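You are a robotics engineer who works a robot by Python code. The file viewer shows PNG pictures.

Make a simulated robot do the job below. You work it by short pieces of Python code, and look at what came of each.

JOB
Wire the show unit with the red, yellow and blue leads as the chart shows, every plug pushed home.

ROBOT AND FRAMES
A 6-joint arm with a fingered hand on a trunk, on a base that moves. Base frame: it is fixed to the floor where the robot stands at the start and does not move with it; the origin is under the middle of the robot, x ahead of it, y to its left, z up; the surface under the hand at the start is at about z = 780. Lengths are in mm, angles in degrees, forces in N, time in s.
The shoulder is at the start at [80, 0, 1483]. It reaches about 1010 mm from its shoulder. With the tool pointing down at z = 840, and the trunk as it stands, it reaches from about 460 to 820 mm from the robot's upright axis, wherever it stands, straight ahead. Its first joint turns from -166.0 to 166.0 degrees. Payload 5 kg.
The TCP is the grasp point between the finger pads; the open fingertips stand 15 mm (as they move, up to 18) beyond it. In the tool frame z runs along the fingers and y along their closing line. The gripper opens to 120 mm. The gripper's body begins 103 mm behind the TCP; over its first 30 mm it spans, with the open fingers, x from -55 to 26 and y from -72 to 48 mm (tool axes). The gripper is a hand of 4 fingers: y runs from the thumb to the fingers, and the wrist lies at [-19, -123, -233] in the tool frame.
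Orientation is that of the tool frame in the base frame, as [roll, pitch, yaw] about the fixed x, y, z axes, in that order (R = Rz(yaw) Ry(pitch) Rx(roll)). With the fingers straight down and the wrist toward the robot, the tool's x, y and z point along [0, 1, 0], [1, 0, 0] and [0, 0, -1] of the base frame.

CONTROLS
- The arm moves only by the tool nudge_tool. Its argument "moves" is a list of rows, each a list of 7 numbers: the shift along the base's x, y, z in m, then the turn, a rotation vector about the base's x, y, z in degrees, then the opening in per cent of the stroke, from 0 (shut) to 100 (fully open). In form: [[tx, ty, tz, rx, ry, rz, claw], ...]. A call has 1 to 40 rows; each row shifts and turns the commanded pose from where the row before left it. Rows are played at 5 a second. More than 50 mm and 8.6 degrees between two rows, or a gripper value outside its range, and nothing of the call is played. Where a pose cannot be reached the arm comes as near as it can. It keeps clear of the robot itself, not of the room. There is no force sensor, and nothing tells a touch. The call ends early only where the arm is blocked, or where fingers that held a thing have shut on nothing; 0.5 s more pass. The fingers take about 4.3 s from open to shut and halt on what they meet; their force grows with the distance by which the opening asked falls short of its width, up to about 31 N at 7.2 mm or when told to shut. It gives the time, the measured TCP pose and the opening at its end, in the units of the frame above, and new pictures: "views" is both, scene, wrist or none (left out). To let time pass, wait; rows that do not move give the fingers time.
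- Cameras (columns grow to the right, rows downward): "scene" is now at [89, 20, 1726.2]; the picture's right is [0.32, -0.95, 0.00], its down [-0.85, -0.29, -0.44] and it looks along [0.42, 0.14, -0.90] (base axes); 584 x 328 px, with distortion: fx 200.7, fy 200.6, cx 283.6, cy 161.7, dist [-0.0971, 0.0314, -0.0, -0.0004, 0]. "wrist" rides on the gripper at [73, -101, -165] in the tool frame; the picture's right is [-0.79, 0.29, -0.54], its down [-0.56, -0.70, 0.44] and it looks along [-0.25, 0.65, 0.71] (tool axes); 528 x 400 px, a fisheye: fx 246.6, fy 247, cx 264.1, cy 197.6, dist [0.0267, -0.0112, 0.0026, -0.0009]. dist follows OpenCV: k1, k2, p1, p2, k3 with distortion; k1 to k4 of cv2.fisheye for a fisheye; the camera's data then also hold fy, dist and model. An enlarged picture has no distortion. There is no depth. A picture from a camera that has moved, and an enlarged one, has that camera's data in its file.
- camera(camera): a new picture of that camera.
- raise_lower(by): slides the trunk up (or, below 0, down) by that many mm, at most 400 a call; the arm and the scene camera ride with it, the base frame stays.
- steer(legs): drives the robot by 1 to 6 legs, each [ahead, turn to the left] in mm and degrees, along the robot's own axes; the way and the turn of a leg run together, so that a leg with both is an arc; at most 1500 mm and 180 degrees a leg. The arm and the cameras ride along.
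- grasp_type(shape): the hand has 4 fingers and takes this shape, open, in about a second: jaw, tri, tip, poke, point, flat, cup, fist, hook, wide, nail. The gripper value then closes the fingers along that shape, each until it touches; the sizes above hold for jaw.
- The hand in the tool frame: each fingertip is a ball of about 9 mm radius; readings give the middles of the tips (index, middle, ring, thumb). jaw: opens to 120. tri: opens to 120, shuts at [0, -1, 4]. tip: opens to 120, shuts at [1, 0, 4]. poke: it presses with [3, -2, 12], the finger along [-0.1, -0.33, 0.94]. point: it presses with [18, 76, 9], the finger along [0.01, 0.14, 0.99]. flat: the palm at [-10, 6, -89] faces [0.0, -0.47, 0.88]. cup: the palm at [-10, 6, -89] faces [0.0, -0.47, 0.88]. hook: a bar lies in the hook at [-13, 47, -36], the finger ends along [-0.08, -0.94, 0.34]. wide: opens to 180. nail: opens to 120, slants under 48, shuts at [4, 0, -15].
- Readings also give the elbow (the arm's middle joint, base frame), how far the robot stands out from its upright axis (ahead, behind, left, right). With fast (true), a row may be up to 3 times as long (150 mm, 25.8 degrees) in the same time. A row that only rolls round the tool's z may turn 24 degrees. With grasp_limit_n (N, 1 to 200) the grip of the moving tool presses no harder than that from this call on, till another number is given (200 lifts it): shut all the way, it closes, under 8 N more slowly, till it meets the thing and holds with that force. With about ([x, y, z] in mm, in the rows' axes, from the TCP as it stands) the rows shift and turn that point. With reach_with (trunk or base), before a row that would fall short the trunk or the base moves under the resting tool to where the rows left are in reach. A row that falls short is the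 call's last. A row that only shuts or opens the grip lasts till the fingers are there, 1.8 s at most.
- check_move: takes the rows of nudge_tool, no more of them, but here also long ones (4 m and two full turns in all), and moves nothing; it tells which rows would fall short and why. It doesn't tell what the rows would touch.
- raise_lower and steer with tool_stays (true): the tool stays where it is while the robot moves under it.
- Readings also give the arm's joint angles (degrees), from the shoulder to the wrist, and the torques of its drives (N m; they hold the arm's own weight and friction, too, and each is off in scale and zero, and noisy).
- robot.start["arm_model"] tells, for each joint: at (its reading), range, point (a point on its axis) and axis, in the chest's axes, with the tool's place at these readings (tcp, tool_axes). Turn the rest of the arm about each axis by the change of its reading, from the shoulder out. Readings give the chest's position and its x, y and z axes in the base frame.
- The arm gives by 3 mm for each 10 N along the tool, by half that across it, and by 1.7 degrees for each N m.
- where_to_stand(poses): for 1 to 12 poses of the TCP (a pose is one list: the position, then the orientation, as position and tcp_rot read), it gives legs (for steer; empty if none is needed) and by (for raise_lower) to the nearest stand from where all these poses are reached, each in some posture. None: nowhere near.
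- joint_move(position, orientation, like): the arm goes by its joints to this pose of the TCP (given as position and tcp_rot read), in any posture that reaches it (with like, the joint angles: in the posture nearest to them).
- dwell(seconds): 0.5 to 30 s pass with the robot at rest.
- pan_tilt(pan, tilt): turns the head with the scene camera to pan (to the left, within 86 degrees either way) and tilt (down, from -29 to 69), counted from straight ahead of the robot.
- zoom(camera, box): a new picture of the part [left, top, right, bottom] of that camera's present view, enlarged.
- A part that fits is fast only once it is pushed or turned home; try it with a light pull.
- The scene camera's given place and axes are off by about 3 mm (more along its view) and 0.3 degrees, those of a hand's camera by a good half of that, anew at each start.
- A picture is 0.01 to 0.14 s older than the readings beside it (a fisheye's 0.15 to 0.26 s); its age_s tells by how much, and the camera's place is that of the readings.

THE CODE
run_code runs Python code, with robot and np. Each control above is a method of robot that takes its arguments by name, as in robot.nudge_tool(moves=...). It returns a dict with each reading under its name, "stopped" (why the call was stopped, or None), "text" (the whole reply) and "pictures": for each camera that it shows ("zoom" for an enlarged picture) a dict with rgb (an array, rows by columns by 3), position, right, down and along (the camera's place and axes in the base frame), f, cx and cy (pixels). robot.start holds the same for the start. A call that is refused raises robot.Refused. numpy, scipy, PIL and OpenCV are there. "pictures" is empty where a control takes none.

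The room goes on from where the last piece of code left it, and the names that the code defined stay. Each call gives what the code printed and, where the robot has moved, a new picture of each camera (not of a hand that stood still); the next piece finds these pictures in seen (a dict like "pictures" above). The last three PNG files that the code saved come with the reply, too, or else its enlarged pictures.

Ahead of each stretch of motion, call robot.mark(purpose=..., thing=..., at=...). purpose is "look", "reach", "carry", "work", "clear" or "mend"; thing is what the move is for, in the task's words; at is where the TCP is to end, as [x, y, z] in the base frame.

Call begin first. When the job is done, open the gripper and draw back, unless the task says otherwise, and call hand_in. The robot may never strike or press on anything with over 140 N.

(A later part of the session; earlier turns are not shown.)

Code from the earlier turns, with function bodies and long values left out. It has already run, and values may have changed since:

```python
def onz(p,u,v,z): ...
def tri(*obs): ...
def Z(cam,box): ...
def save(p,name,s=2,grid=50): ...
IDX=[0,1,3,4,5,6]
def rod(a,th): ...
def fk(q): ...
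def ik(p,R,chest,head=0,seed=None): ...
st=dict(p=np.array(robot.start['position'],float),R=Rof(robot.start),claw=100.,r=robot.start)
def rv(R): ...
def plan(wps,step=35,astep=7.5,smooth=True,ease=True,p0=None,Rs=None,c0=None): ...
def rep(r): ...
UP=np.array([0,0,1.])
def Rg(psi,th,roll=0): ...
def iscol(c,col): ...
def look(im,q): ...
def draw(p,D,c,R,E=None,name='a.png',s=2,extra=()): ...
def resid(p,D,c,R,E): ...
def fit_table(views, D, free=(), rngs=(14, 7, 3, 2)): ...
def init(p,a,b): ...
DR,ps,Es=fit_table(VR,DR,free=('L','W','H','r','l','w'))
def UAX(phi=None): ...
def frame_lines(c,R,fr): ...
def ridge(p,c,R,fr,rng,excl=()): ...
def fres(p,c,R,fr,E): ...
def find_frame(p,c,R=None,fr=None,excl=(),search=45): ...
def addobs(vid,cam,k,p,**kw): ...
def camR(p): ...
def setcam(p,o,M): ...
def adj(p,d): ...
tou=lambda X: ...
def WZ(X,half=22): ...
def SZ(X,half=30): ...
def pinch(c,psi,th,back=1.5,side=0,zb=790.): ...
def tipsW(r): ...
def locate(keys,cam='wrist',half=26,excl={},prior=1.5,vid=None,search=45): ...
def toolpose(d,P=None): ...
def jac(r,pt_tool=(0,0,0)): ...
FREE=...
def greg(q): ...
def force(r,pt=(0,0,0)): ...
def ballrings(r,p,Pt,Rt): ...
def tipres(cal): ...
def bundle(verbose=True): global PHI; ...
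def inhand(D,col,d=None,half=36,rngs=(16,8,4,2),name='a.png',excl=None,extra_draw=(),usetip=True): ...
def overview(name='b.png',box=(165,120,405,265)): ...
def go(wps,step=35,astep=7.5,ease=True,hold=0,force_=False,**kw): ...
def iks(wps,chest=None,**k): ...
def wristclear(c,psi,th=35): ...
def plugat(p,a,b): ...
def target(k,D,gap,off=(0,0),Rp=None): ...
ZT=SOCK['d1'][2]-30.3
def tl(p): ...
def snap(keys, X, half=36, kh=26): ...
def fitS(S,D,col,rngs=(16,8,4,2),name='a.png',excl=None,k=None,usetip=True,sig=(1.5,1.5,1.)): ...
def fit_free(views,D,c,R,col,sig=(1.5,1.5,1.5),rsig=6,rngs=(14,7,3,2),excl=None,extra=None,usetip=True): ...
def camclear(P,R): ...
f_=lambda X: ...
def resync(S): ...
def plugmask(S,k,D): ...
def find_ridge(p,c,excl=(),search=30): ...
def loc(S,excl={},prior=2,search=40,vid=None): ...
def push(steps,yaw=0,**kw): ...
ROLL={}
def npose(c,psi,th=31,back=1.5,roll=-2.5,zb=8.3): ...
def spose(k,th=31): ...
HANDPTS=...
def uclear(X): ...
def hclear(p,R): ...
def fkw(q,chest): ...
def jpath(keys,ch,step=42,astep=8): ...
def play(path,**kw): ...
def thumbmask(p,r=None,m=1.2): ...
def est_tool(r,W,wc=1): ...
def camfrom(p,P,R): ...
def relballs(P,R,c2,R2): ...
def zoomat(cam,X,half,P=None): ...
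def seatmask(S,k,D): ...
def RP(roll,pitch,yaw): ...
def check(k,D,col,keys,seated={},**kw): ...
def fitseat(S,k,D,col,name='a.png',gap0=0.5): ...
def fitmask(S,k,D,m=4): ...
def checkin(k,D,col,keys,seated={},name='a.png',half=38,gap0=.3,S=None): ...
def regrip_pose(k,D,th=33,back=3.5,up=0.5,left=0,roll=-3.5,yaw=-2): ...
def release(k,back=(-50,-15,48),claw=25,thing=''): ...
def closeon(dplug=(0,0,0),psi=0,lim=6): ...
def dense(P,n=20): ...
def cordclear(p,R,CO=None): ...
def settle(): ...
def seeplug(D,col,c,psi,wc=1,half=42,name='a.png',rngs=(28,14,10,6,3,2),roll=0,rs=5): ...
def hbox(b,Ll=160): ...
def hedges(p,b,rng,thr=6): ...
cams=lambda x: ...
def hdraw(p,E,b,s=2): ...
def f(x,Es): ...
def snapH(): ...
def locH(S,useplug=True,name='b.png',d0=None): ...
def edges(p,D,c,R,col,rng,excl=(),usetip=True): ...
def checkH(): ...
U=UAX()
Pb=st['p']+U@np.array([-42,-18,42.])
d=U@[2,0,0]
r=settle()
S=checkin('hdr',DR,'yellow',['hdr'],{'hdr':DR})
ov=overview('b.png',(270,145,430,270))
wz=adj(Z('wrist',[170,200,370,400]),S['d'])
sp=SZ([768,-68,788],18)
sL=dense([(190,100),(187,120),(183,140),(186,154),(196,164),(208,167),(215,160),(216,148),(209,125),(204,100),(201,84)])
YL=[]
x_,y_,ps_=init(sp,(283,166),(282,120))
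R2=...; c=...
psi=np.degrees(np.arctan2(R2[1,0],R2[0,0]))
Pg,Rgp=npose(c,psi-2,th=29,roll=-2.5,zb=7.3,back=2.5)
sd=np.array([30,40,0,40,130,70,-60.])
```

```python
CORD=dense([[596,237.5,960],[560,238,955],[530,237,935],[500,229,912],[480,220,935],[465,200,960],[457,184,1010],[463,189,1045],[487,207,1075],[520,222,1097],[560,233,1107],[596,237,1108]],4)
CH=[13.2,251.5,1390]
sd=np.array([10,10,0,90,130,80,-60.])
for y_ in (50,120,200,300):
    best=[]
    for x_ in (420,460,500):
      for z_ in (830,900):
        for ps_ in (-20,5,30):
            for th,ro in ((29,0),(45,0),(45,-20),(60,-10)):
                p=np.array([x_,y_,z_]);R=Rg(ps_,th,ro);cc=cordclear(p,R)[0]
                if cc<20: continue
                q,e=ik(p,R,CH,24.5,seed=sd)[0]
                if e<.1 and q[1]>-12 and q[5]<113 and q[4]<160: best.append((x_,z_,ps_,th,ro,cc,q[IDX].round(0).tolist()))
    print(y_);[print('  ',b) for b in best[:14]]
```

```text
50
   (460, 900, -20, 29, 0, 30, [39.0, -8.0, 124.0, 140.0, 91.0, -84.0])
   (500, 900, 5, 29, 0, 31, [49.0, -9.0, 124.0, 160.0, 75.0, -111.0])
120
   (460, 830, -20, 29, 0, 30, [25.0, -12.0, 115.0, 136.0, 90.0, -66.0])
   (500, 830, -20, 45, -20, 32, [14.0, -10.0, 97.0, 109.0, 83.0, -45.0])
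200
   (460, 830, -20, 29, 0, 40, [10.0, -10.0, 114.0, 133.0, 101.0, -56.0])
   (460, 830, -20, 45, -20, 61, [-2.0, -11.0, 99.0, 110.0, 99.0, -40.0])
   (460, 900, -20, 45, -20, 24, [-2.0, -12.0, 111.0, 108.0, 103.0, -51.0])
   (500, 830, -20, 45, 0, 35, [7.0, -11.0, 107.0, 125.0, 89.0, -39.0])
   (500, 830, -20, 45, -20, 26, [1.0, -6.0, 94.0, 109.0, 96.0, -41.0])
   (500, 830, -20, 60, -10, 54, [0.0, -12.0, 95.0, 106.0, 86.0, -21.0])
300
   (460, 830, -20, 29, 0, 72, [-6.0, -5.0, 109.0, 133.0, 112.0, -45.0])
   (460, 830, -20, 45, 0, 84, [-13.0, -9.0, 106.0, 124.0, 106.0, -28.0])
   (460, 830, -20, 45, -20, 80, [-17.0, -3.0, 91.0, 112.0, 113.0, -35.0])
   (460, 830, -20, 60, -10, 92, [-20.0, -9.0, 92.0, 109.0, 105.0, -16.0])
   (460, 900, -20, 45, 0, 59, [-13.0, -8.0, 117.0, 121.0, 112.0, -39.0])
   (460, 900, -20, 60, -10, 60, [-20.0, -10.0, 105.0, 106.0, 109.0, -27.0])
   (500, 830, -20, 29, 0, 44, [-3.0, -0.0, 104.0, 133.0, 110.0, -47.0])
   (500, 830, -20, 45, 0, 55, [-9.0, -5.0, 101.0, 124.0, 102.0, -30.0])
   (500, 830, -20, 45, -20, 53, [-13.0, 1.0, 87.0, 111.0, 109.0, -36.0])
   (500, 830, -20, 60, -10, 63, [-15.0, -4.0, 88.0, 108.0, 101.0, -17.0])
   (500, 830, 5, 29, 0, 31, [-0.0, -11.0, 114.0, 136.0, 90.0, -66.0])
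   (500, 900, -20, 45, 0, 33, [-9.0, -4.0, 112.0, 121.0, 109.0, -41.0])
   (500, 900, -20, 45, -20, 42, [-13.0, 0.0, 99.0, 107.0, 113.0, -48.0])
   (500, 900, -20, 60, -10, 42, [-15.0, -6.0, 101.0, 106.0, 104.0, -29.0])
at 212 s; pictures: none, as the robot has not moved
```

```python
def segd(A,B,P):
    t=np.clip((P-A)@(B-A)/((B-A)@(B-A)),0,1);return np.linalg.norm(P-A-t[:,None]*(B-A),axis=1).min()
def chartpts():
    A=np.array([706,-130,1056.]);e=np.array([-np.cos(np.radians(4.7)),-np.sin(np.radians(4.7)),0]);n=np.array([e[1]*-1,e[0],0])
    o=[A+e*s+n*140*t-[0,0,272*t] for s in np.linspace(0,420,43) for t in np.linspace(0,1,28)]
    for s in (82,335):
        T=A+e*s+n*140*.15-[0,0,41];B=A+e*s-n*22-[0,0,269];o+=[T+(B-T)*t for t in np.linspace(0,1,24)]
    return np.array(o)
CP=chartpts()
def report(wps,cz,q=None,**k):
    q=np.array(st['r']['joint angles']) if q is None else q;ch=np.array([13.2,251.5,cz]);C_=rod(UP,24.5)
    for p,R,_ in plan(wps,**k):
        q,e=ik(p,R,ch,24.5,seed=q)[0];pts=fk(q)[2];w=p+R@[-19,-123,-233];ax=C_@pts[4][1];el=C_@pts[3][0]+ch
        print(p.round(0),q[IDX].round(0),round(e),'hand-loop',cordclear(p,R),'fore',round(segd(w,w-ax*330,CORD)-30),'elb',round(np.linalg.norm(CORD-el,axis=1).min()-75),'unit',hclear(p,R)[0],'chart',cordclear(p,R,CP)[0])
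    return q
Pa=Pg+[-12,6,166+45]
wA=[([575,130,1160],Rg(-3,27,-8)),([680,-20,1110],Rg(-3,29,-3)),(Pa,Rgp,23)]
q=report(wA,1556)
print('low');q=report([(Pg+[0,0,20],Rgp),(Pg,Rgp)],1390,q,p0=Pa-[0,0,166],Rs=Rgp)
print('carry')
wB=[(Pg+[0,0,20],Rgp,None,10),([720,-58,870],Rg(-8,35,-3)),([590,-25,940],Rg(-16,42,-5)),([505,45,890],Rg(-20,37,-6)),([480,130,835],Rg(-22,34,-6)),([475,260,840],Rg(-18,35,-3)),([440,430,865],Rg(0,38,-3)),([390,610,870],Rg(18,36,-3)),([355,760,865],Rg(22,33,-5))]
q=report(wB,1390,q,p0=Pg,Rs=Rgp)
```

```text
[ 568.  201. 1140.] [ 12.   6. 118. 125. 103. -93.] 0 hand-loop (19, 1) fore 219 elb 262 unit 44 chart 319
[ 570.  179. 1146.] [ 16.   6. 120. 128. 101. -95.] 0 hand-loop (35, 1) fore 213 elb 260 unit 43 chart 300
[ 573.  148. 1155.] [ 21.   6. 122. 132.  99. -98.] 0 hand-loop (64, 1) fore 207 elb 255 unit 43 chart 275
[ 583.  119. 1156.] [ 26.   7. 121. 135.  96. -99.] 0 hand-loop (82, 6) fore 197 elb 247 unit 47 chart 248
[ 601.   93. 1148.] [  30.    9.  117.  138.   93. -100.] 0 hand-loop (95, 6) fore 181 elb 235 unit 43 chart 220
[ 619.   67. 1139.] [  34.   11.  113.  141.   89. -100.] 0 hand-loop (113, 6) fore 167 elb 222 unit 50 chart 191
[ 637.   41. 1130.] [  37.   14.  108.  144.   86. -101.] 0 hand-loop (136, 6) fore 156 elb 210 unit 70 chart 163
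[ 655.   15. 1122.] [  40.   16.  103.  146.   83. -101.] 0 hand-loop (160, 11) fore 148 elb 197 unit 96 chart 134
[ 673.  -11. 1113.] [  43.   19.   98.  148.   79. -101.] 0 hand-loop (163, 11) fore 142 elb 186 unit 119 chart 106
[ 690.  -27. 1093.] [ 44.  21.  91. 149.  75. -99.] 0 hand-loop (156, 11) fore 133 elb 179 unit 107 chart 81
[ 706.  -37. 1066.] [ 45.  23.  84. 148.  70. -97.] 0 hand-loop (142, 11) fore 121 elb 173 unit 86 chart 60
[ 723.  -47. 1040.] [ 45.  25.  75. 147.  65. -94.] 0 hand-loop (132, 11) fore 111 elb 167 unit 70 chart 32
[ 739.  -57. 1013.] [ 45.  28.  66. 146.  59. -90.] 0 hand-loop (127, 11) fore 104 elb 161 unit 61 chart 16
[750. -64. 995.] [ 46.  31.  59. 144.  55. -87.] 0 hand-loop (126, 11) fore 102 elb 157 unit 59 chart 19
[756. -68. 985.] [ 46.  32.  54. 143.  53. -85.] 0 hand-loop (127, 11) fore 101 elb 156 unit 61 chart 16
low
[766. -73. 798.] [ 46.  36.  44. 140.  48. -80.] 0 hand-loop (125, 11) fore 14 elb 56 unit 63 chart 49
[768. -74. 774.] [ 46.  39.  34. 135.  43. -73.] 0 hand-loop (124, 11) fore 15 elb 48 unit 64 chart 48
carry
[768. -74. 778.] [ 46.  39.  36. 136.  43. -74.] 0 hand-loop (124, 11) fore 15 elb 49 unit 64 chart 48
[768. -74. 785.] [ 46.  38.  38. 137.  45. -76.] 0 hand-loop (125, 11) fore 15 elb 51 unit 64 chart 49
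[767. -74. 795.] [ 46.  37.  42. 139.  47. -79.] 0 hand-loop (125, 11) fore 15 elb 54 unit 64 chart 49
[749. -68. 824.] [ 46.  30.  58. 142.  53. -82.] 0 hand-loop (115, 11) fore 11 elb 80 unit 52 chart 42
[731. -62. 853.] [ 45.  26.  69. 143.  58. -84.] 0 hand-loop (110, 11) fore 9 elb 103 unit 44 chart 45
[708. -55. 877.] [ 45.  21.  79. 143.  62. -84.] 0 hand-loop (86, 11) fore 8 elb 127 unit 42 chart 49
[678. -47. 893.] [ 45.  17.  88. 143.  65. -84.] 0 hand-loop (56, 11) fore 8 elb 156 unit 50 chart 43
[648. -40. 909.] [ 44.  13.  95. 142.  68. -84.] 0 hand-loop (28, 11) fore 8 elb 184 unit 66 chart 51
[618. -32. 925.] [ 44.   9. 103. 141.  70. -83.] 0 hand-loop (7, 11) fore 10 elb 212 unit 67 chart 72
[589. -24. 939.] [ 44.   5. 109. 139.  72. -82.] 0 hand-loop (-3, 11) fore 18 elb 238 unit 73 chart 92
[564.  -4. 925.] [ 41.   1. 111. 137.  75. -80.] 0 hand-loop (-18, 11) fore 8 elb 263 unit 73 chart 118
[540.  16. 910.] [ 38.  -2. 113. 134.  77. -77.] 0 hand-loop (-15, 11) fore 11 elb 287 unit 80 chart 144
[515.  36. 896.] [ 35.  -5. 114. 132.  80. -74.] 0 hand-loop (4, 10) fore 30 elb 311 unit 93 chart 171
[500.  61. 879.] [ 31.  -8. 114. 130.  83. -70.] 0 hand-loop (1, 13) fore 52 elb 326 unit 101 chart 192
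[492.  90. 861.] [ 26.  -9. 113. 128.  86. -65.] 0 hand-loop (10, 10) fore 76 elb 333 unit 102 chart 212
[484. 118. 843.] [ 21.  -9. 111. 127.  90. -60.] 0 hand-loop (16, 9) fore 100 elb 337 unit 104 chart 232
[479. 150. 836.] [ 15. -10. 110. 127.  93. -56.] 0 hand-loop (13, 7) fore 127 elb 338 unit 106 chart 259
[478. 185. 837.] [ 10. -10. 110. 127.  97. -53.] 0 hand-loop (26, 7) fore 156 elb 336 unit 110 chart 291
[477. 219. 838.] [  4.  -9. 110. 127. 101. -50.] 0 hand-loop (32, 5) fore 185 elb 331 unit 113 chart 323
[475. 254. 840.] [ -2.  -8. 110. 127. 104. -47.] 0 hand-loop (46, 5) fore 214 elb 325 unit 116 chart 355
[469. 288. 844.] [ -8.  -8. 110. 127. 106. -46.] 0 hand-loop (53, 2) fore 244 elb 324 unit 128 chart 386
[462. 321. 849.] [-13.  -8. 111. 126. 108. -44.] 0 hand-loop (70, 2) fore 271 elb 323 unit 137 chart 417
[455. 355. 854.] [-19.  -8. 111. 125. 109. -43.] 0 hand-loop (95, 2) fore 294 elb 319 unit 143 chart 448
[449. 389. 859.] [-24.  -7. 111. 125. 111. -43.] 0 hand-loop (123, 2) fore 312 elb 315 unit 150 chart 480
[442. 422. 864.] [-29.  -6. 110. 124. 112. -42.] 0 hand-loop (153, 2) fore 326 elb 311 unit 156 chart 512
[433. 456. 866.] [-34.  -4. 109. 124. 113. -42.] 0 hand-loop (184, 2) fore 337 elb 308 unit 163 chart 543
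[424. 489. 867.] [-38.  -2. 107. 124. 114. -42.] 0 hand-loop (216, 2) fore 345 elb 306 unit 170 chart 575
[414. 523. 868.] [-41.  -0. 105. 124. 115. -42.] 0 hand-loop (248, 2) fore 350 elb 306 unit 176 chart 607
[405. 556. 869.] [-45.   2. 103. 125. 115. -42.] 0 hand-loop (281, 2) fore 355 elb 308 unit 182 chart 639
[396. 590. 869.] [-48.   5. 100. 125. 115. -42.] 0 hand-loop (314, 2) fore 360 elb 313 unit 187 chart 672
[387. 623. 870.] [-50.   8.  97. 125. 115. -42.] 0 hand-loop (348, 2) fore 369 elb 320 unit 193 chart 704
[379. 657. 868.] [-52.  12.  91. 126. 115. -41.] 0 hand-loop (383, 2) fore 381 elb 331 unit 198 chart 737
[371. 691. 867.] [-54.  16.  85. 127. 115. -39.] 1 hand-loop (417, 2) fore 396 elb 346 unit 203 chart 770
[363. 725. 866.] [-55.  21.  78. 128. 115. -37.] 0 hand-loop (452, 2) fore 414 elb 364 unit 208 chart 804
[358. 748. 865.] [-56.  24.  73. 129. 114. -36.] 0 hand-loop (476, 2) fore 428 elb 379 unit 212 chart 827
[355. 760. 865.] [-57.  26.  70. 129. 114. -35.] 0 hand-loop (489, 2) fore 436 elb 387 unit 213 chart 839
at 212 s; pictures: none, as the robot has not moved
```

```python
Pa=Pg+[-4,18,166+50]
wA=[([575,130,1160],Rg(-3,27,-8)),([690,-10,1110],Rg(-3,29,-3)),(Pa,Rgp,23)]
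print(min(cordclear(p,R,CP)[0] for p,R,_ in plan(wA)),min(cordclear(Pa-[0,0,z],Rgp,CP)[0] for z in range(0,170,10)),min(hclear(Pa-[0,0,z],Rgp)[0] for z in range(0,170,10)))
robot.mark(purpose='reach',thing='far plug of the red lead',at=Pg.tolist())
r=go(wA)
r=robot.raise_lower(by=-166);st['p']=st['p']+[0,0,-166];rep(r)
r=go([(Pg+[0,0,22],Rgp,23)],step=18);r=settle();FREE.append((r['joint angles'],r['joint torques']))
P,R,c2,R2,psi2=seeplug(DR,'red',c,psi,wc=0,rs=2);relballs(P,R,c2,R2)
```

```text
27 27 46
t 215.3 stop None pos [765.3, -53.9, 988.8] err [ 1.7  2.  -1.5] rerr [ 0.2 -0.   0.3] open 28.6
 q [44.5, 33.0, 0.0, 53.7, 142.6, 53.6, -84.0] tq [-0.07, 25.54, -1.61, 10.51, -1.04, -0.81, -0.27]
 tips [[4.4, 22.8, -15.4], [-12.1, -4.5, -56.3], [-32.8, -8.3, -66.0], [2.5, -24.5, -17.2]] chest [13.5, 251.7, 1556.8] base [13.2, 251.5, 24.5]
t 217.8 stop None pos [765.4, -53.0, 822.7] err [ 1.8  2.9 -1.6] rerr [ 0.1 -0.   0.1] open 28.6
 q [44.4, 33.1, 0.0, 53.6, 142.6, 53.7, -83.9] tq [0.05, 26.38, -1.58, 9.74, -1.07, -0.9, -0.28]
 tips [[4.4, 22.8, -15.4], [-12.1, -4.5, -56.3], [-32.8, -8.3, -66.0], [2.5, -24.5, -17.2]] chest [13.1, 251.2, 1389.9] base [13.2, 251.5, 24.5]
t 218.7 stop None pos [770.2, -70.1, 794.6] err [ 2.6  3.8 -1.7] rerr [ 0.1 -0.   0.1] open 28.6
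 q [45.9, 37.1, 0.0, 41.3, 138.9, 46.3, -78.5] tq [0.11, 26.37, -1.39, 10.24, -0.83, -0.59, -0.33]
 tips [[4.4, 22.8, -15.4], [-12.1, -4.5, -56.3], [-32.8, -8.3, -66.0], [2.5, -24.5, -17.2]] chest [13.2, 251.4, 1389.9] base [13.2, 251.5, 24.5]
t 219.2 stop None pos [769.7, -69.8, 794.2] err [ 2.1  4.1 -2.1] rerr [ 0.1 -0.   0.1] open 28.6
 q [45.9, 37.0, 0.0, 41.5, 138.9, 46.5, -78.6] tq [0.48, 27.08, -1.37, 9.58, -0.91, -0.69, -0.34]
 tips [[4.4, 22.8, -15.4], [-12.1, -4.5, -56.3], [-32.8, -8.3, -66.0], [2.5, -24.5, -17.2]] chest [13.3, 251.2, 1389.9] base [13.2, 251.5, 24.5]
fit c [769.4 -68.7 788.1] rpy [-2.2  0.6 -1.3] med 0.23 [[103, 0]]
 tool-cmd [ 1.   3.1 -2.5]
 balls in plug frame [array([ -5.2, -25.1,  21.3]), array([-6.3, 22.3, 21.8])]
at 219 s; pictures: scene, wrist, a.png
```

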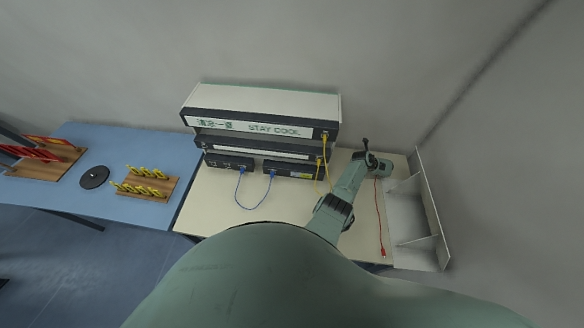

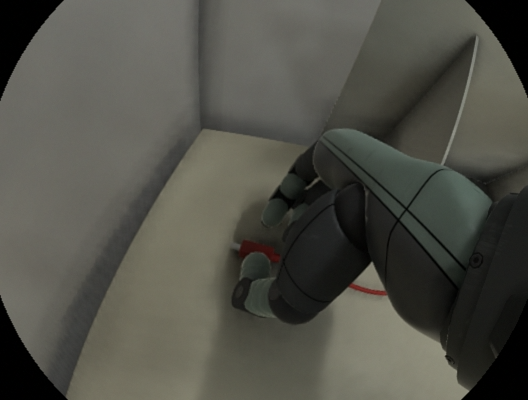

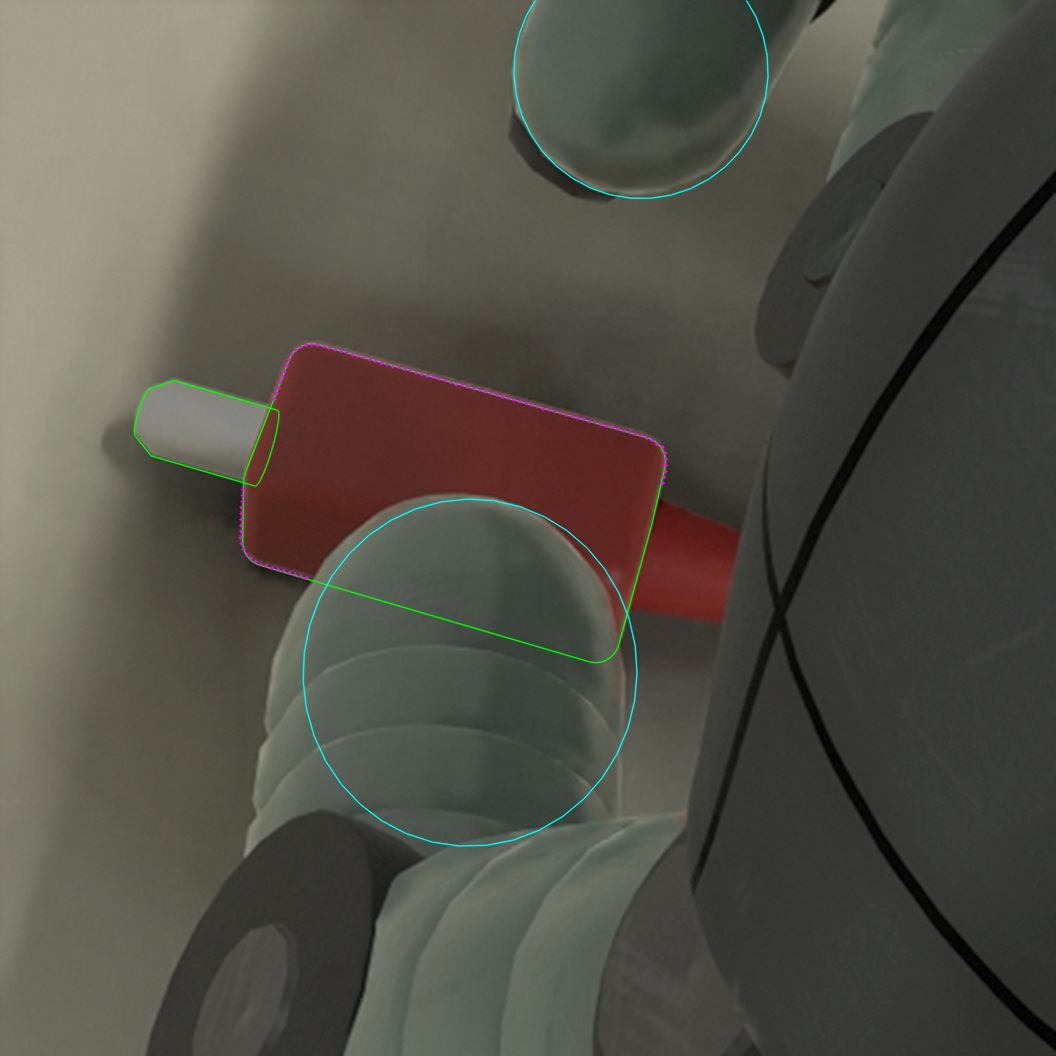

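```python
st['p'],st['R']=P,R
c=np.r_[c2[:2],ZT+6];psi=psi2
Pg,Rgp=npose(c,psi-2,th=30,roll=-2.5,zb=7.3,back=3.2)
r=go([(Pg+[0,0,8],Rgp,22),(Pg,Rgp,21)],step=12);r=settle();print(force(r,(2,0,-3)))
P,R,c2,R2,psi2=seeplug(DR,'red',c,psi,wc=0,rs=2);relballs(P,R,c2,rod(UP,psi2))
```

```text
t 220.0 stop None pos [770.9, -69.4, 775.4] err [0.3 1.  1. ] rerr [ 0.4 -0.   0.3] open 25.0
 q [45.9, 38.9, 0.0, 34.2, 135.3, 41.8, -72.8] tq [0.4, 24.48, -1.04, 8.83, -0.64, -0.34, -0.51]
 tips [[3.4, 20.8, -14.4], [-12.1, -4.5, -56.3], [-33.7, -7.8, -64.9], [3.6, -21.3, -17.1]] chest [12.9, 251.4, 1390.0] base [13.2, 251.5, 24.5]
t 220.5 stop None pos [770.9, -69.7, 775.7] err [0.3 0.7 1.3] rerr [ 0.5 -0.   0.4] open 24.4
 q [45.9, 38.9, 0.0, 34.3, 135.5, 41.9, -73.0] tq [-0.73, 25.01, -1.6, 8.24, -0.54, -0.4, -0.55]
 tips [[4.1, 22.5, -13.7], [-12.1, -4.5, -56.3], [-33.4, -7.3, -66.3], [3.6, -21.3, -17.1]] chest [12.9, 251.2, 1390.0] base [13.2, 251.5, 24.5]
(array([ 1.2, -2.5,  1.7]), array([5.9]), [-1.15, -2.2, -1.53, 0.35, 0.2, -0.24], np.float64(0.77))
fit c [769.5 -69.3 788.3] rpy [ 0.7  0.6 -1.1] med 0.25 [[134, 0]]
 tool-cmd [ 0.2 -0.2  1.9]
 balls in plug frame [array([ -2.7, -23.1,   2.7]), array([-3.4, 20.8,  3.9])]
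at 220 s; pictures: scene, wrist, a.png
```

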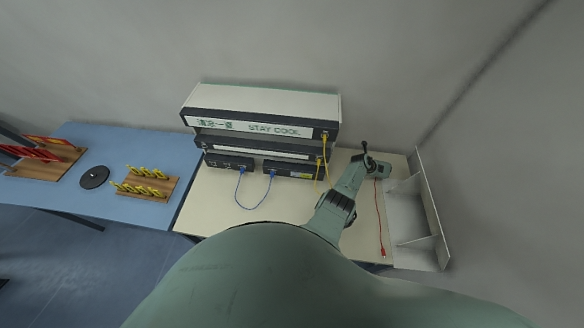

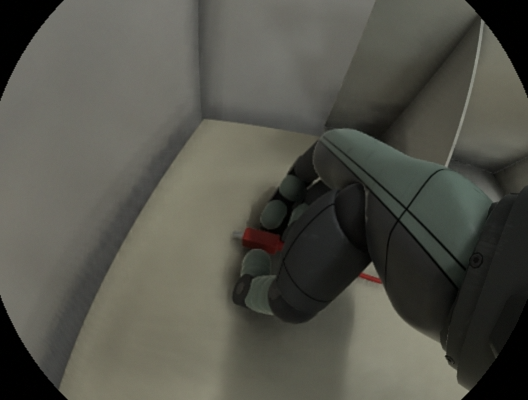

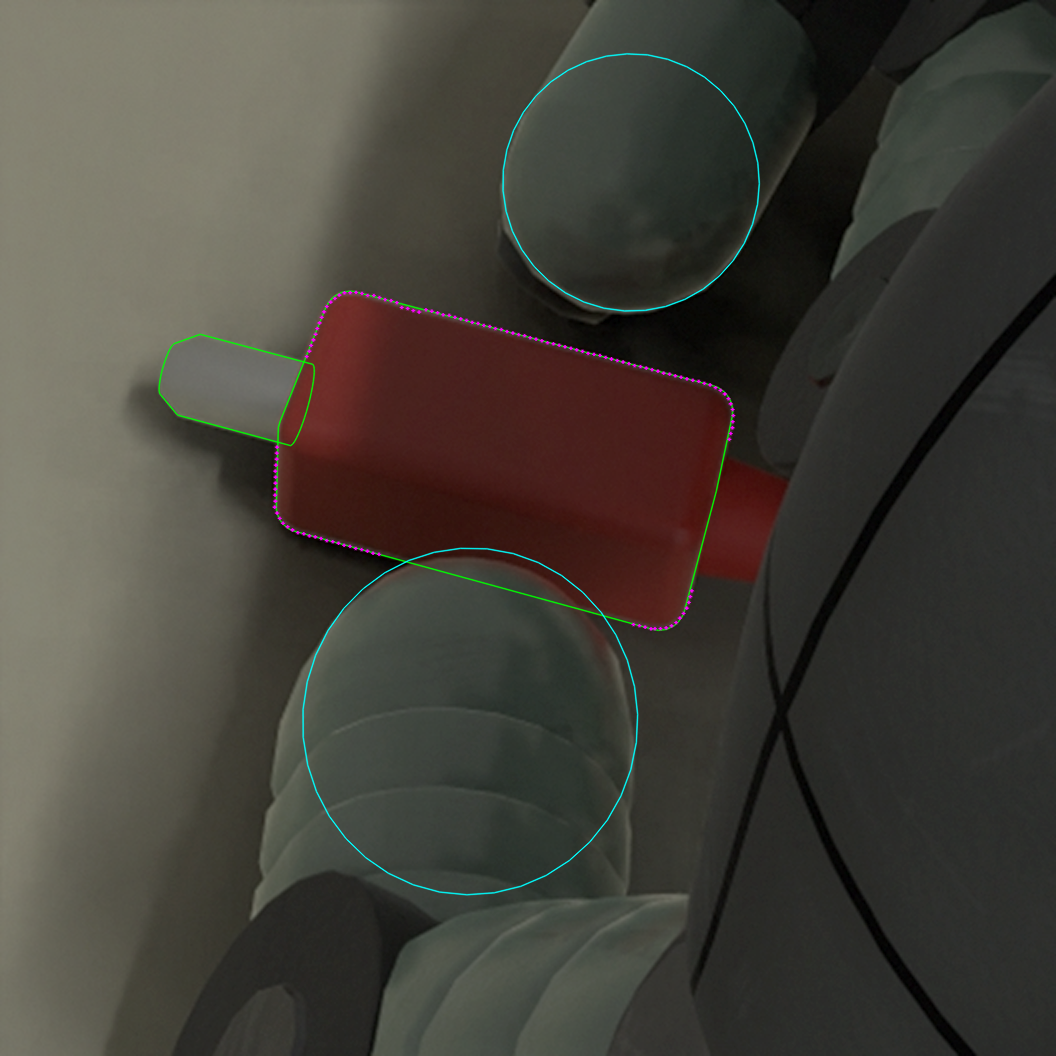

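```python
c=np.r_[c2[:2],ZT+6];psi=psi2
r=closeon((-.4,-.8,-1.1),psi);r=settle()
P,R,c2,R2,psi2=seeplug(DR,'red',c,psi,wc=0,rs=3);relballs(P,R,c2,R2)
G=dict(c=R.T@(c2-P),R=R.T@R2,up=3);print(G['c'],rv(Rg(0,30,0)@G['R']))
wB=[(st['p']+[0,0,20],None,None,10),([720,-62,875],Rg(-5,33,-3)),([610,-50,945],Rg(-6,38,0)),([505,-40,930],Rg(-12,36,0)),([465,30,880],Rg(-24,31,-3)),([460,120,832],Rg(-24,30,-3)),([470,260,835],Rg(-18,33,-3))]
q=report(wB,1390)
```

```text
t 222.2 stop None pos [770.8, -71.2, 776.0] err [ 0.6 -0.   2.7] rerr [ 0.5 -0.   0.4] open 7.4
 q [46.0, 39.4, 0.0, 33.3, 135.1, 41.4, -72.4] tq [1.11, 24.81, -1.56, 8.29, -0.84, -0.3, -0.34]
 tips [[4.5, 11.4, -14.4], [-11.2, -4.9, -62.1], [-33.3, -7.9, -71.4], [4.4, -17.4, -16.8]] chest [12.8, 251.6, 1389.9] base [13.2, 251.5, 24.5]
(array([-1.3,  2. ,  4.3]), array([1.5]), [0.69, -2.52, -1.46, 0.04, 0.29, -0.03], np.float64(0.77))
t 222.7 stop None pos [770.8, -71.2, 775.8] err [ 0.6 -0.   2.5] rerr [ 0.5 -0.   0.4] open 7.5
 q [46.0, 39.4, 0.0, 33.3, 135.1, 41.4, -72.4] tq [0.95, 25.55, -1.48, 7.86, -0.78, -0.15, -0.31]
 tips [[4.5, 11.4, -14.4], [-10.5, -4.1, -68.1], [-33.1, -6.7, -75.3], [4.4, -17.4, -16.8]] chest [13.0, 251.4, 1389.9] base [13.2, 251.5, 24.5]
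fit c [768.7 -66.8 788. ] rpy [-2.6  0.1  2.7] med 0.3 [[99, 0]]
 tool-cmd [ 0.9 -0.1  2.3]
 balls in plug frame [array([ -2.2, -15.3,   2.1]), array([-0.5, 13.5,  4.4])]
[  3.9  -4.  -12.2] [-0.5 -0.1  5.8]
[770. -71. 777.] [ 46.  39.  35. 135.  42. -72.] 0 hand-loop (121, 11) fore 13 elb 48 unit 61 chart 51
[770. -71. 783.] [ 46.  38.  38. 136.  44. -74.] 0 hand-loop (121, 11) fore 13 elb 50 unit 61 chart 51
[770. -71. 793.] [ 46.  37.  41. 138.  46. -77.] 0 hand-loop (122, 11) fore 13 elb 53 unit 61 chart 52
[753. -68. 821.] [ 46.  31.  56. 142.  52. -83.] 0 hand-loop (118, 11) fore 12 elb 77 unit 55 chart 43
[736. -65. 849.] [ 46.  27.  67. 145.  57. -87.] 0 hand-loop (119, 11) fore 14 elb 97 unit 52 chart 40
[717. -62. 877.] [ 46.  24.  77. 147.  61. -91.] 0 hand-loop (103, 11) fore 18 elb 116 unit 53 chart 44
[689. -59. 895.] [ 48.  19.  86. 149.  64. -94.] 0 hand-loop (83, 11) fore 28 elb 141 unit 67 chart 41
[661. -56. 912.] [ 49.  16.  94. 152.  67. -96.] 0 hand-loop (69, 11) fore 39 elb 166 unit 88 chart 31
[633. -52. 930.] [ 50.  12. 102. 154.  70. -98.] 0 hand-loop (64, 11) fore 53 elb 189 unit 103 chart 38
[604. -49. 944.] [  52.    9.  108.  156.   72. -100.] 0 hand-loop (66, 11) fore 69 elb 211 unit 112 chart 58
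[571. -46. 939.] [  53.    5.  113.  155.   73. -100.] 0 hand-loop (62, 11) fore 78 elb 236 unit 123 chart 66
[538. -43. 935.] [ 54.   2. 116. 155.  74. -99.] 0 hand-loop (64, 11) fore 88 elb 262 unit 138 chart 74
[505. -40. 930.] [ 55.  -2. 120. 154.  75. -99.] 0 hand-loop (72, 11) fore 98 elb 288 unit 156 chart 82
[491. -15. 912.] [ 49.  -5. 120. 146.  78. -91.] 0 hand-loop (44, 11) fore 70 elb 305 unit 140 chart 115
[477.  10. 894.] [ 43.  -6. 119. 140.  83. -84.] 0 hand-loop (24, 11) fore 50 elb 318 unit 127 chart 136
[465.  35. 877.] [ 38.  -8. 118. 135.  87. -77.] 0 hand-loop (18, 11) fore 44 elb 327 unit 119 chart 153
[463.  65. 861.] [ 33.  -9. 116. 134.  89. -71.] 0 hand-loop (-6, 13) fore 57 elb 336 unit 116 chart 178
[461.  94. 846.] [ 27. -10. 114. 132.  92. -66.] 0 hand-loop (18, 12) fore 77 elb 341 unit 115 chart 202
[460. 125. 832.] [ 22. -10. 113. 131.  94. -61.] 0 hand-loop (29, 7) fore 102 elb 343 unit 113 chart 228
[463. 158. 833.] [ 15. -10. 112. 130.  97. -58.] 0 hand-loop (22, 7) fore 131 elb 343 unit 114 chart 260
[465. 191. 834.] [  9. -10. 112. 130. 100. -54.] 0 hand-loop (35, 7) fore 161 elb 339 unit 114 chart 293
[467. 225. 834.] [  4.  -9. 111. 129. 103. -51.] 0 hand-loop (39, 5) fore 188 elb 332 unit 115 chart 325
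[469. 248. 835.] [ -0.  -8. 110. 128. 105. -49.] 0 hand-loop (46, 5) fore 208 elb 326 unit 115 chart 347
[470. 260. 835.] [ -2.  -8. 110. 128. 105. -48.] 0 hand-loop (51, 5) fore 217 elb 323 unit 115 chart 359
at 223 s; pictures: scene, wrist, a.png
```

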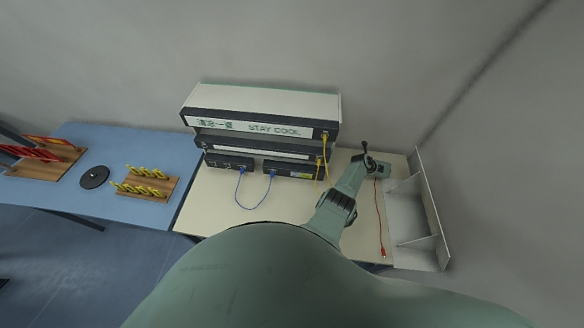

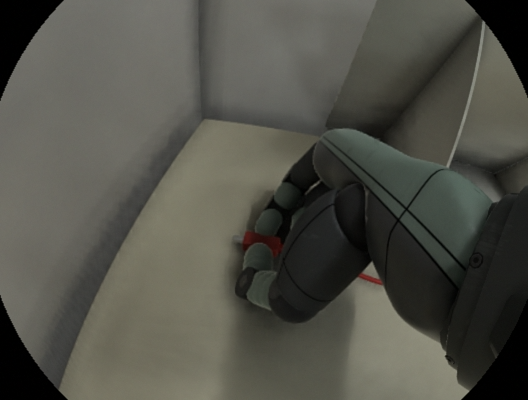

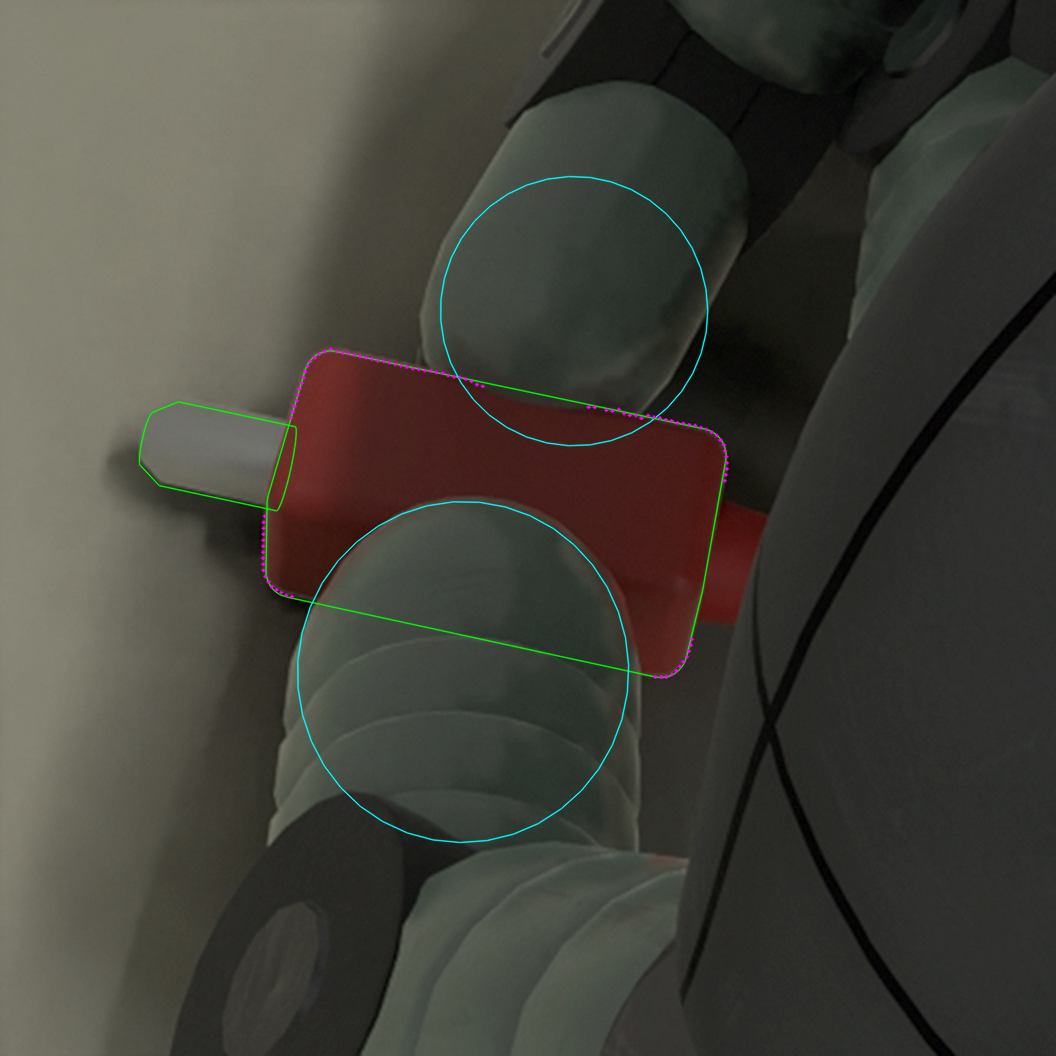

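```python
st['p']=st['p']+[.7,0,1.]
wB=[(st['p']+[0,0,20],None,None,10),([720,-62,875],Rg(-5,33,-3)),([610,-50,945],Rg(-6,38,0)),([505,-40,930],Rg(-12,37,0)),([458,25,875],Rg(-24,35,-6)),([456,110,830],Rg(-26,35,-7)),([468,260,835],Rg(-18,33,-3)),([445,400,860],Rg(-3,37,-3))]
cl=[cordclear(p,R)[0] for p,R,_ in plan(wB)];print(cl)
if min(cl)>8:
    robot.mark(purpose='carry',thing='red lead plug to driver 24 V',at=[556,668,799])
    r=go(wB,grasp_limit_n=15)
    ov=overview('b.png',(165,120,465,290))
```

```text
[121, 121, 122, 118, 119, 101, 81, 68, 64, 64, 61, 65, 65, 40, 29, 5, 5, 33, 34, 31, 43, 44, 55, 62, 80, 104, 123, 133]
at 223 s; pictures: none, as the robot has not moved
```

```python
wB=[(st['p']+[0,0,20],None,None,10),([720,-62,875],Rg(-5,33,-3)),([610,-50,945],Rg(-6,38,0)),([505,-40,920],Rg(-12,37,0)),([455,15,855],Rg(-24,35,-7)),([454,100,822],Rg(-26,35,-8)),([468,260,835],Rg(-18,33,-3)),([445,400,860],Rg(-3,37,-3))]
cl=[cordclear(p,R)[0] for p,R,_ in plan(wB,step=12)];print(min(cl))
if min(cl)>8:
    robot.mark(purpose='carry',thing='red lead plug to driver 24 V',at=[556,668,799])
    r=go(wB,grasp_limit_n=15)
    ov=overview('b.png',(165,120,465,290))
```

```text
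1
at 223 s; pictures: none, as the robot has not moved
```

```python
for p,R,_ in plan(wB,step=16):
    if -30<p[1]<130: print(p.round(0),cordclear(p,R),(p+R@[79,-111,-176]).round(0))
wB=[(st['p']+[0,0,20],None,None,10),([720,-62,875],Rg(-5,33,-3)),([610,-50,945],Rg(-6,38,0)),([500,-42,920],Rg(-12,38,0)),([446,10,860],Rg(-22,38,-9)),([450,95,825],Rg(-25,38,-10)),([468,260,835],Rg(-18,33,-3)),([445,400,860],Rg(-3,37,-3))]
print(min(cordclear(p,R)[0] for p,R,_ in plan(wB,step=10)));q=report(wB[3:7],1390,np.array([52,9,0,108,156,72,-100.]),p0=np.array([610,-50,945.]),Rs=Rg(-6,38,0))
```

```text
[489. -22. 899.] (44, 11) [ 483.  103. 1083.]
[481. -13. 888.] (36, 11) [ 481.  115. 1070.]
[473.  -4. 878.] (30, 11) [ 479.  127. 1058.]
[465.   5. 867.] (27, 11) [ 478.  138. 1045.]
[456.  13. 857.] (22, 12) [ 476.  149. 1032.]
[455.  27. 850.] (9, 12) [ 477.  164. 1024.]
[455.  42. 845.] (1, 12) [ 478.  179. 1018.]
[455.  57. 839.] (4, 12) [ 479.  194. 1012.]
[454.  72. 833.] (12, 12) [ 479.  210. 1006.]
[454.  87. 827.] (22, 12) [ 480.  225. 1000.]
[454. 102. 822.] (33, 12) [481. 240. 994.]
[456. 117. 823.] (44, 7) [481. 254. 997.]
-14
[599. -49. 942.] [  52.    8.  109.  156.   72. -100.] 0 hand-loop (64, 11) fore 70 elb 216 unit 114 chart 59
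[576. -48. 937.] [ 53.   5. 112. 156.  72. -99.] 0 hand-loop (60, 11) fore 76 elb 235 unit 122 chart 65
[544. -45. 930.] [ 54.   1. 115. 155.  72. -99.] 0 hand-loop (61, 11) fore 85 elb 263 unit 138 chart 74
[512. -43. 923.] [ 55.  -3. 118. 155.  71. -98.] 0 hand-loop (69, 11) fore 95 elb 291 unit 158 chart 82
[488. -31. 907.] [ 53.  -7. 119. 149.  70. -92.] 0 hand-loop (59, 11) fore 85 elb 321 unit 160 chart 104
[469. -13. 886.] [ 48. -11. 118. 140.  69. -83.] 0 hand-loop (47, 11) fore 73 elb 347 unit 155 chart 113
[451.   5. 865.] [ 42. -14. 115. 131.  71. -73.] 0 hand-loop (19, 12) fore 73 elb 368 unit 155 chart 122
[447.  33. 851.] [ 35. -14. 113. 126.  75. -65.] 0 hand-loop (-13, 12) fore 79 elb 374 unit 150 chart 146
[449.  63. 838.] [ 29. -14. 111. 123.  81. -58.] 0 hand-loop (5, 12) fore 91 elb 372 unit 143 chart 174
[450.  94. 825.] [ 22. -14. 108. 122.  86. -53.] 0 hand-loop (31, 12) fore 107 elb 365 unit 136 chart 203
[453. 127. 827.] [ 16. -13. 109. 123.  90. -52.] 0 hand-loop (44, 7) fore 127 elb 361 unit 133 chart 234
[457. 160. 829.] [ 11. -12. 110. 124.  95. -51.] 0 hand-loop (38, 7) fore 149 elb 355 unit 129 chart 264
[461. 193. 831.] [  6. -11. 110. 125.  99. -50.] 0 hand-loop (47, 7) fore 171 elb 346 unit 125 chart 295
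[464. 225. 833.] [  2. -10. 110. 127. 102. -49.] 0 hand-loop (45, 5) fore 194 elb 336 unit 121 chart 326
[467. 248. 834.] [ -1.  -9. 110. 128. 104. -48.] 0 hand-loop (49, 5) fore 210 elb 328 unit 118 chart 348
[468. 260. 835.] [ -2.  -8. 110. 128. 106. -48.] 0 hand-loop (53, 5) fore 218 elb 325 unit 117 chart 358
at 223 s; pictures: none, as the robot has not moved
```

```python
FILL=np.vstack([CORD+[dx,0,0] for dx in range(0,140,15)])
HP=np.array([x for x,_ in HANDPTS],float);HR=np.array([rr for _,rr in HANDPTS])
from scipy.spatial import cKDTree
TF=cKDTree(FILL)
def fclear(p,R): return (TF.query(HP@R.T+p)[0]-HR).min()
res=[]
for x_ in (400,430,460,490):
  for z_ in (820,850):
    for ps_ in (-55,-40,-25,-10):
      for th in (20,30,42):
        for ro in (0,-15,-30,-42):
            R=Rg(ps_,th,ro);w=R@[-19,-123,-233];ys=np.arange(130,330,20)-w[1]
            if (HP[2:]@R.T)[:,2].min()+z_<ZT+45: continue
            cc=min(fclear(np.array([x_,y_,z_]),R) for y_ in np.arange(ys[0],260,15))
            if cc<20: continue
            qq=[ik(np.array([x_,y_,z_]),R,CH,24.5,seed=np.array([15,-8,0,100,120,90,-50.]))[0] for y_ in ys[[2,7,9]]]
            if all(e<.1 and q[1]>-13 and q[5]<114 for q,e in qq): res.append((round(cc),x_,z_,ps_,th,ro,w.round(0).tolist(),qq[1][0][IDX].round(0).tolist()))
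for o in sorted(res,reverse=True)[:25]: print(o)
```

```text
at 223 s; pictures: none, as the robot has not moved
```

```python
res=[]
for cz in (1390,1480,1556):
 n=0
 for x_ in (380,410,440,470):
  for z_ in (820,880,980):
    for ps_ in (-55,-35,-15):
      for th in (25,42):
        for ro in (0,-20,-40):
            R=Rg(ps_,th,ro);w=R@[-19,-123,-233];cm=R@[79,-111,-176]
            if (HP[2:]@R.T)[:,2].min()+z_<ZT+35: continue
            cc=min(fclear(np.array([x_,y_,z_]),R) for y_ in np.arange(-60,260,15))
            if cc<12: continue
            qq=[ik(np.array([x_,y_,z_]),R,[13.2,251.5,cz],24.5,seed=np.array([15,-8,0,100,120,90,-50.]))[0] for y_ in (200-cm[1],)]
            if all(e<.1 and q[1]>-17 and q[5]<114 for q,e in qq): res.append((cz,round(cc),x_,z_,ps_,th,ro,qq[0][0][IDX].round(0).tolist()))
for cz in (1390,1480,1556):
    for o in sorted([o for o in res if o[0]==cz],reverse=True)[:14]: print(o)
```

```text
(1390, 61, 380, 980, -15, 25, 0, [36.0, -14.0, 146.0, 140.0, 105.0, -98.0])
(1390, 58, 380, 980, -15, 25, -20, [35.0, -17.0, 137.0, 123.0, 91.0, -98.0])
(1390, 50, 380, 980, -35, 42, 0, [27.0, -17.0, 140.0, 126.0, 102.0, -66.0])
(1390, 47, 380, 980, -35, 42, -20, [29.0, -16.0, 129.0, 110.0, 95.0, -71.0])
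(1390, 31, 410, 980, -15, 25, 0, [35.0, -10.0, 142.0, 139.0, 106.0, -98.0])
(1390, 29, 410, 980, -15, 25, -20, [33.0, -12.0, 134.0, 122.0, 92.0, -98.0])
(1390, 28, 380, 980, -35, 25, -20, [26.0, -6.0, 128.0, 110.0, 113.0, -88.0])
(1390, 20, 410, 980, -35, 42, 0, [27.0, -12.0, 136.0, 125.0, 103.0, -66.0])
(1390, 20, 410, 880, -15, 25, 0, [35.0, -17.0, 129.0, 141.0, 91.0, -85.0])
(1390, 17, 410, 980, -35, 42, -20, [28.0, -11.0, 126.0, 110.0, 95.0, -72.0])
(1390, 16, 380, 880, -35, 25, 0, [27.0, -14.0, 127.0, 133.0, 109.0, -66.0])
(1390, 13, 380, 880, -55, 42, 0, [22.0, -11.0, 117.0, 123.0, 112.0, -38.0])
(1480, 41, 380, 980, -35, 25, 0, [27.0, -13.0, 128.0, 133.0, 110.0, -68.0])
(1480, 31, 410, 980, -15, 25, 0, [35.0, -16.0, 131.0, 141.0, 92.0, -86.0])
(1480, 30, 380, 980, -55, 42, 0, [22.0, -11.0, 119.0, 123.0, 113.0, -39.0])
(1480, 29, 410, 980, -15, 25, -20, [33.0, -16.0, 121.0, 122.0, 83.0, -84.0])
(1480, 28, 380, 980, -35, 25, -20, [26.0, -10.0, 116.0, 115.0, 107.0, -72.0])
(1480, 21, 440, 820, -15, 42, -20, [37.0, -15.0, 86.0, 102.0, 54.0, -39.0])
(1480, 20, 410, 980, -35, 42, 0, [27.0, -17.0, 124.0, 127.0, 93.0, -53.0])
(1480, 19, 380, 820, -35, 42, -20, [29.0, -13.0, 84.0, 108.0, 80.0, -31.0])
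(1480, 17, 410, 980, -35, 42, -20, [28.0, -14.0, 112.0, 111.0, 90.0, -57.0])
(1480, 16, 380, 880, -35, 25, 0, [27.0, -16.0, 113.0, 136.0, 98.0, -55.0])
(1480, 15, 380, 880, -15, 25, -40, [34.0, -16.0, 92.0, 96.0, 74.0, -59.0])
(1480, 13, 440, 880, -15, 42, -40, [39.0, -14.0, 84.0, 82.0, 59.0, -38.0])
(1480, 13, 410, 820, -35, 42, 0, [27.0, -16.0, 96.0, 125.0, 77.0, -31.0])
(1480, 13, 380, 880, -55, 42, 0, [22.0, -11.0, 102.0, 127.0, 103.0, -25.0])
(1556, 80, 380, 820, -15, 42, -20, [41.0, -16.0, 71.0, 88.0, 49.0, -19.0])
(1556, 71, 380, 880, -15, 42, -40, [43.0, -14.0, 69.0, 70.0, 59.0, -19.0])
(1556, 50, 410, 820, -15, 42, -20, [39.0, -12.0, 69.0, 90.0, 51.0, -20.0])
(1556, 43, 380, 820, -35, 42, 0, [27.0, -15.0, 81.0, 122.0, 69.0, -19.0])
(1556, 42, 410, 880, -15, 42, -40, [41.0, -11.0, 66.0, 73.0, 60.0, -21.0])
(1556, 41, 380, 980, -35, 25, 0, [27.0, -15.0, 117.0, 135.0, 101.0, -58.0])
(1556, 30, 380, 980, -55, 42, 0, [22.0, -12.0, 107.0, 126.0, 106.0, -28.0])
(1556, 29, 410, 980, -15, 25, -20, [33.0, -16.0, 109.0, 120.0, 77.0, -73.0])
(1556, 28, 380, 980, -35, 25, -20, [26.0, -11.0, 104.0, 118.0, 101.0, -61.0])
(1556, 27, 440, 820, -15, 42, 0, [36.0, -15.0, 81.0, 118.0, 46.0, -34.0])
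(1556, 24, 380, 820, -15, 25, -20, [35.0, -13.0, 78.0, 110.0, 63.0, -47.0])
(1556, 23, 410, 880, -35, 42, 0, [27.0, -15.0, 92.0, 125.0, 75.0, -29.0])
(1556, 21, 440, 820, -15, 42, -20, [37.0, -9.0, 65.0, 91.0, 52.0, -21.0])
(1556, 19, 380, 820, -35, 42, -20, [29.0, -7.0, 64.0, 105.0, 76.0, -17.0])
at 223 s; pictures: none, as the robot has not moved
```

```python
wB=[(st['p']+[0,0,20],None,None,10),([720,-62,875],Rg(-5,33,-3)),([610,-50,965],Rg(-6,35,-2)),([480,-35,1000],Rg(-13,30,-8)),([402,25,990],Rg(-20,26,-10)),([400,130,965],Rg(-18,27,-9)),([450,270,890],Rg(-10,33,-4)),([445,400,865],Rg(-3,37,-3))]
m=min(fclear(p,R) for p,R,_ in plan(wB,step=10) if p[0]<640);print(m);q=report(wB,1390)
if m>20:
    robot.mark(purpose='carry',thing='red lead plug to driver 24 V',at=[556,668,799])
    r=go(wB,grasp_limit_n=15)
    ov=overview('b.png',(165,120,465,290))
```

```text
33.77324659397699
[771. -71. 778.] [ 46.  39.  35. 135.  43. -73.] 0 hand-loop (121, 11) fore 13 elb 48 unit 61 chart 51
[771. -71. 784.] [ 46.  38.  38. 136.  44. -75.] 0 hand-loop (121, 11) fore 13 elb 50 unit 61 chart 52
[771. -71. 794.] [ 46.  37.  41. 138.  46. -77.] 0 hand-loop (122, 11) fore 13 elb 53 unit 61 chart 53
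[753. -68. 822.] [ 46.  31.  56. 143.  52. -83.] 0 hand-loop (118, 11) fore 12 elb 77 unit 55 chart 43
[735. -65. 851.] [ 46.  27.  68. 145.  57. -88.] 0 hand-loop (119, 11) fore 14 elb 98 unit 52 chart 40
[716. -62. 878.] [ 46.  23.  77. 147.  62. -91.] 0 hand-loop (102, 11) fore 18 elb 116 unit 53 chart 44
[690. -59. 899.] [ 47.  20.  86. 149.  66. -94.] 0 hand-loop (84, 11) fore 26 elb 138 unit 64 chart 43
[664. -56. 921.] [ 48.  17.  94. 151.  69. -97.] 0 hand-loop (72, 11) fore 36 elb 157 unit 80 chart 34
[638. -53. 942.] [  49.   14.  102.  152.   73. -100.] 0 hand-loop (69, 11) fore 48 elb 175 unit 97 chart 39
[612. -50. 963.] [  50.   12.  108.  154.   76. -103.] 0 hand-loop (74, 11) fore 66 elb 190 unit 101 chart 47
[580. -47. 973.] [  51.    9.  114.  152.   80. -104.] 0 hand-loop (74, 11) fore 77 elb 209 unit 104 chart 49
[548. -43. 982.] [  50.    7.  119.  149.   83. -105.] 0 hand-loop (78, 11) fore 89 elb 227 unit 112 chart 52
[515. -39. 991.] [  50.    4.  124.  147.   86. -106.] 0 hand-loop (87, 11) fore 104 elb 246 unit 125 chart 56
[483. -35. 999.] [  50.    1.  129.  144.   88. -108.] 0 hand-loop (99, 11) fore 121 elb 264 unit 141 chart 62
[456. -16. 997.] [  48.   -2.  132.  140.   91. -106.] 0 hand-loop (101, 11) fore 126 elb 286 unit 146 chart 85
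[429.   4. 993.] [  44.   -5.  135.  136.   95. -103.] 0 hand-loop (96, 12) fore 131 elb 309 unit 154 chart 109
[402.  25. 990.] [  40.   -8.  138.  131.   99. -100.] 0 hand-loop (87, 12) fore 140 elb 331 unit 166 chart 133
[401.  58. 982.] [ 34. -11. 138. 129. 101. -96.] 0 hand-loop (66, 6) fore 144 elb 347 unit 166 chart 166
[401.  90. 974.] [ 27. -12. 138. 126. 104. -91.] 0 hand-loop (44, 6) fore 153 elb 358 unit 167 chart 199
[400. 123. 967.] [ 19. -13. 138. 124. 107. -86.] 0 hand-loop (38, 6) fore 167 elb 364 unit 168 chart 232
[408. 153. 953.] [ 13. -14. 135. 124. 108. -80.] 0 hand-loop (39, 6) fore 178 elb 366 unit 166 chart 262
[418. 181. 938.] [  8. -14. 133. 124. 109. -74.] 0 hand-loop (34, 1) fore 189 elb 364 unit 162 chart 291
[428. 209. 922.] [  3. -14. 130. 124. 109. -69.] 0 hand-loop (38, 1) fore 204 elb 360 unit 158 chart 320
[439. 238. 907.] [ -1. -13. 126. 125. 108. -64.] 0 hand-loop (39, 0) fore 220 elb 353 unit 155 chart 345
[449. 266. 892.] [ -5. -12. 123. 126. 107. -59.] 0 hand-loop (38, 2) fore 237 elb 345 unit 151 chart 370
[449. 299. 884.] [-11. -11. 120. 125. 109. -55.] 0 hand-loop (52, 2) fore 265 elb 338 unit 154 chart 399
[448. 332. 878.] [-16. -10. 118. 125. 110. -51.] 0 hand-loop (75, 2) fore 287 elb 330 unit 153 chart 430
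[446. 365. 872.] [-21.  -8. 115. 125. 111. -47.] 0 hand-loop (102, 2) fore 303 elb 321 unit 153 chart 460
[445. 388. 867.] [-24.  -7. 113. 125. 112. -45.] 0 hand-loop (122, 2) fore 313 elb 316 unit 153 chart 481
[445. 400. 865.] [-26.  -6. 112. 125. 112. -44.] 0 hand-loop (133, 2) fore 317 elb 313 unit 153 chart 491
t 229.3 stop None pos [445.3, 400.1, 864.9] err [ 0.3  0.1 -0.1] rerr [ 0.1  0.  -0.1] open 6.4
 q [-25.6, -6.6, 0.0, 111.7, 124.7, 111.7, -43.6] tq [1.1, 8.17, -1.59, 8.98, -1.46, -0.13, -0.33]
 tips [[4.5, 11.4, -14.4], [-11.0, -2.7, -69.6], [-32.4, -4.8, -77.8], [4.4, -17.4, -16.8]] chest [13.3, 251.5, 1389.9] base [13.2, 251.5, 24.5]
at 230 s; pictures: scene, wrist, b.png
```

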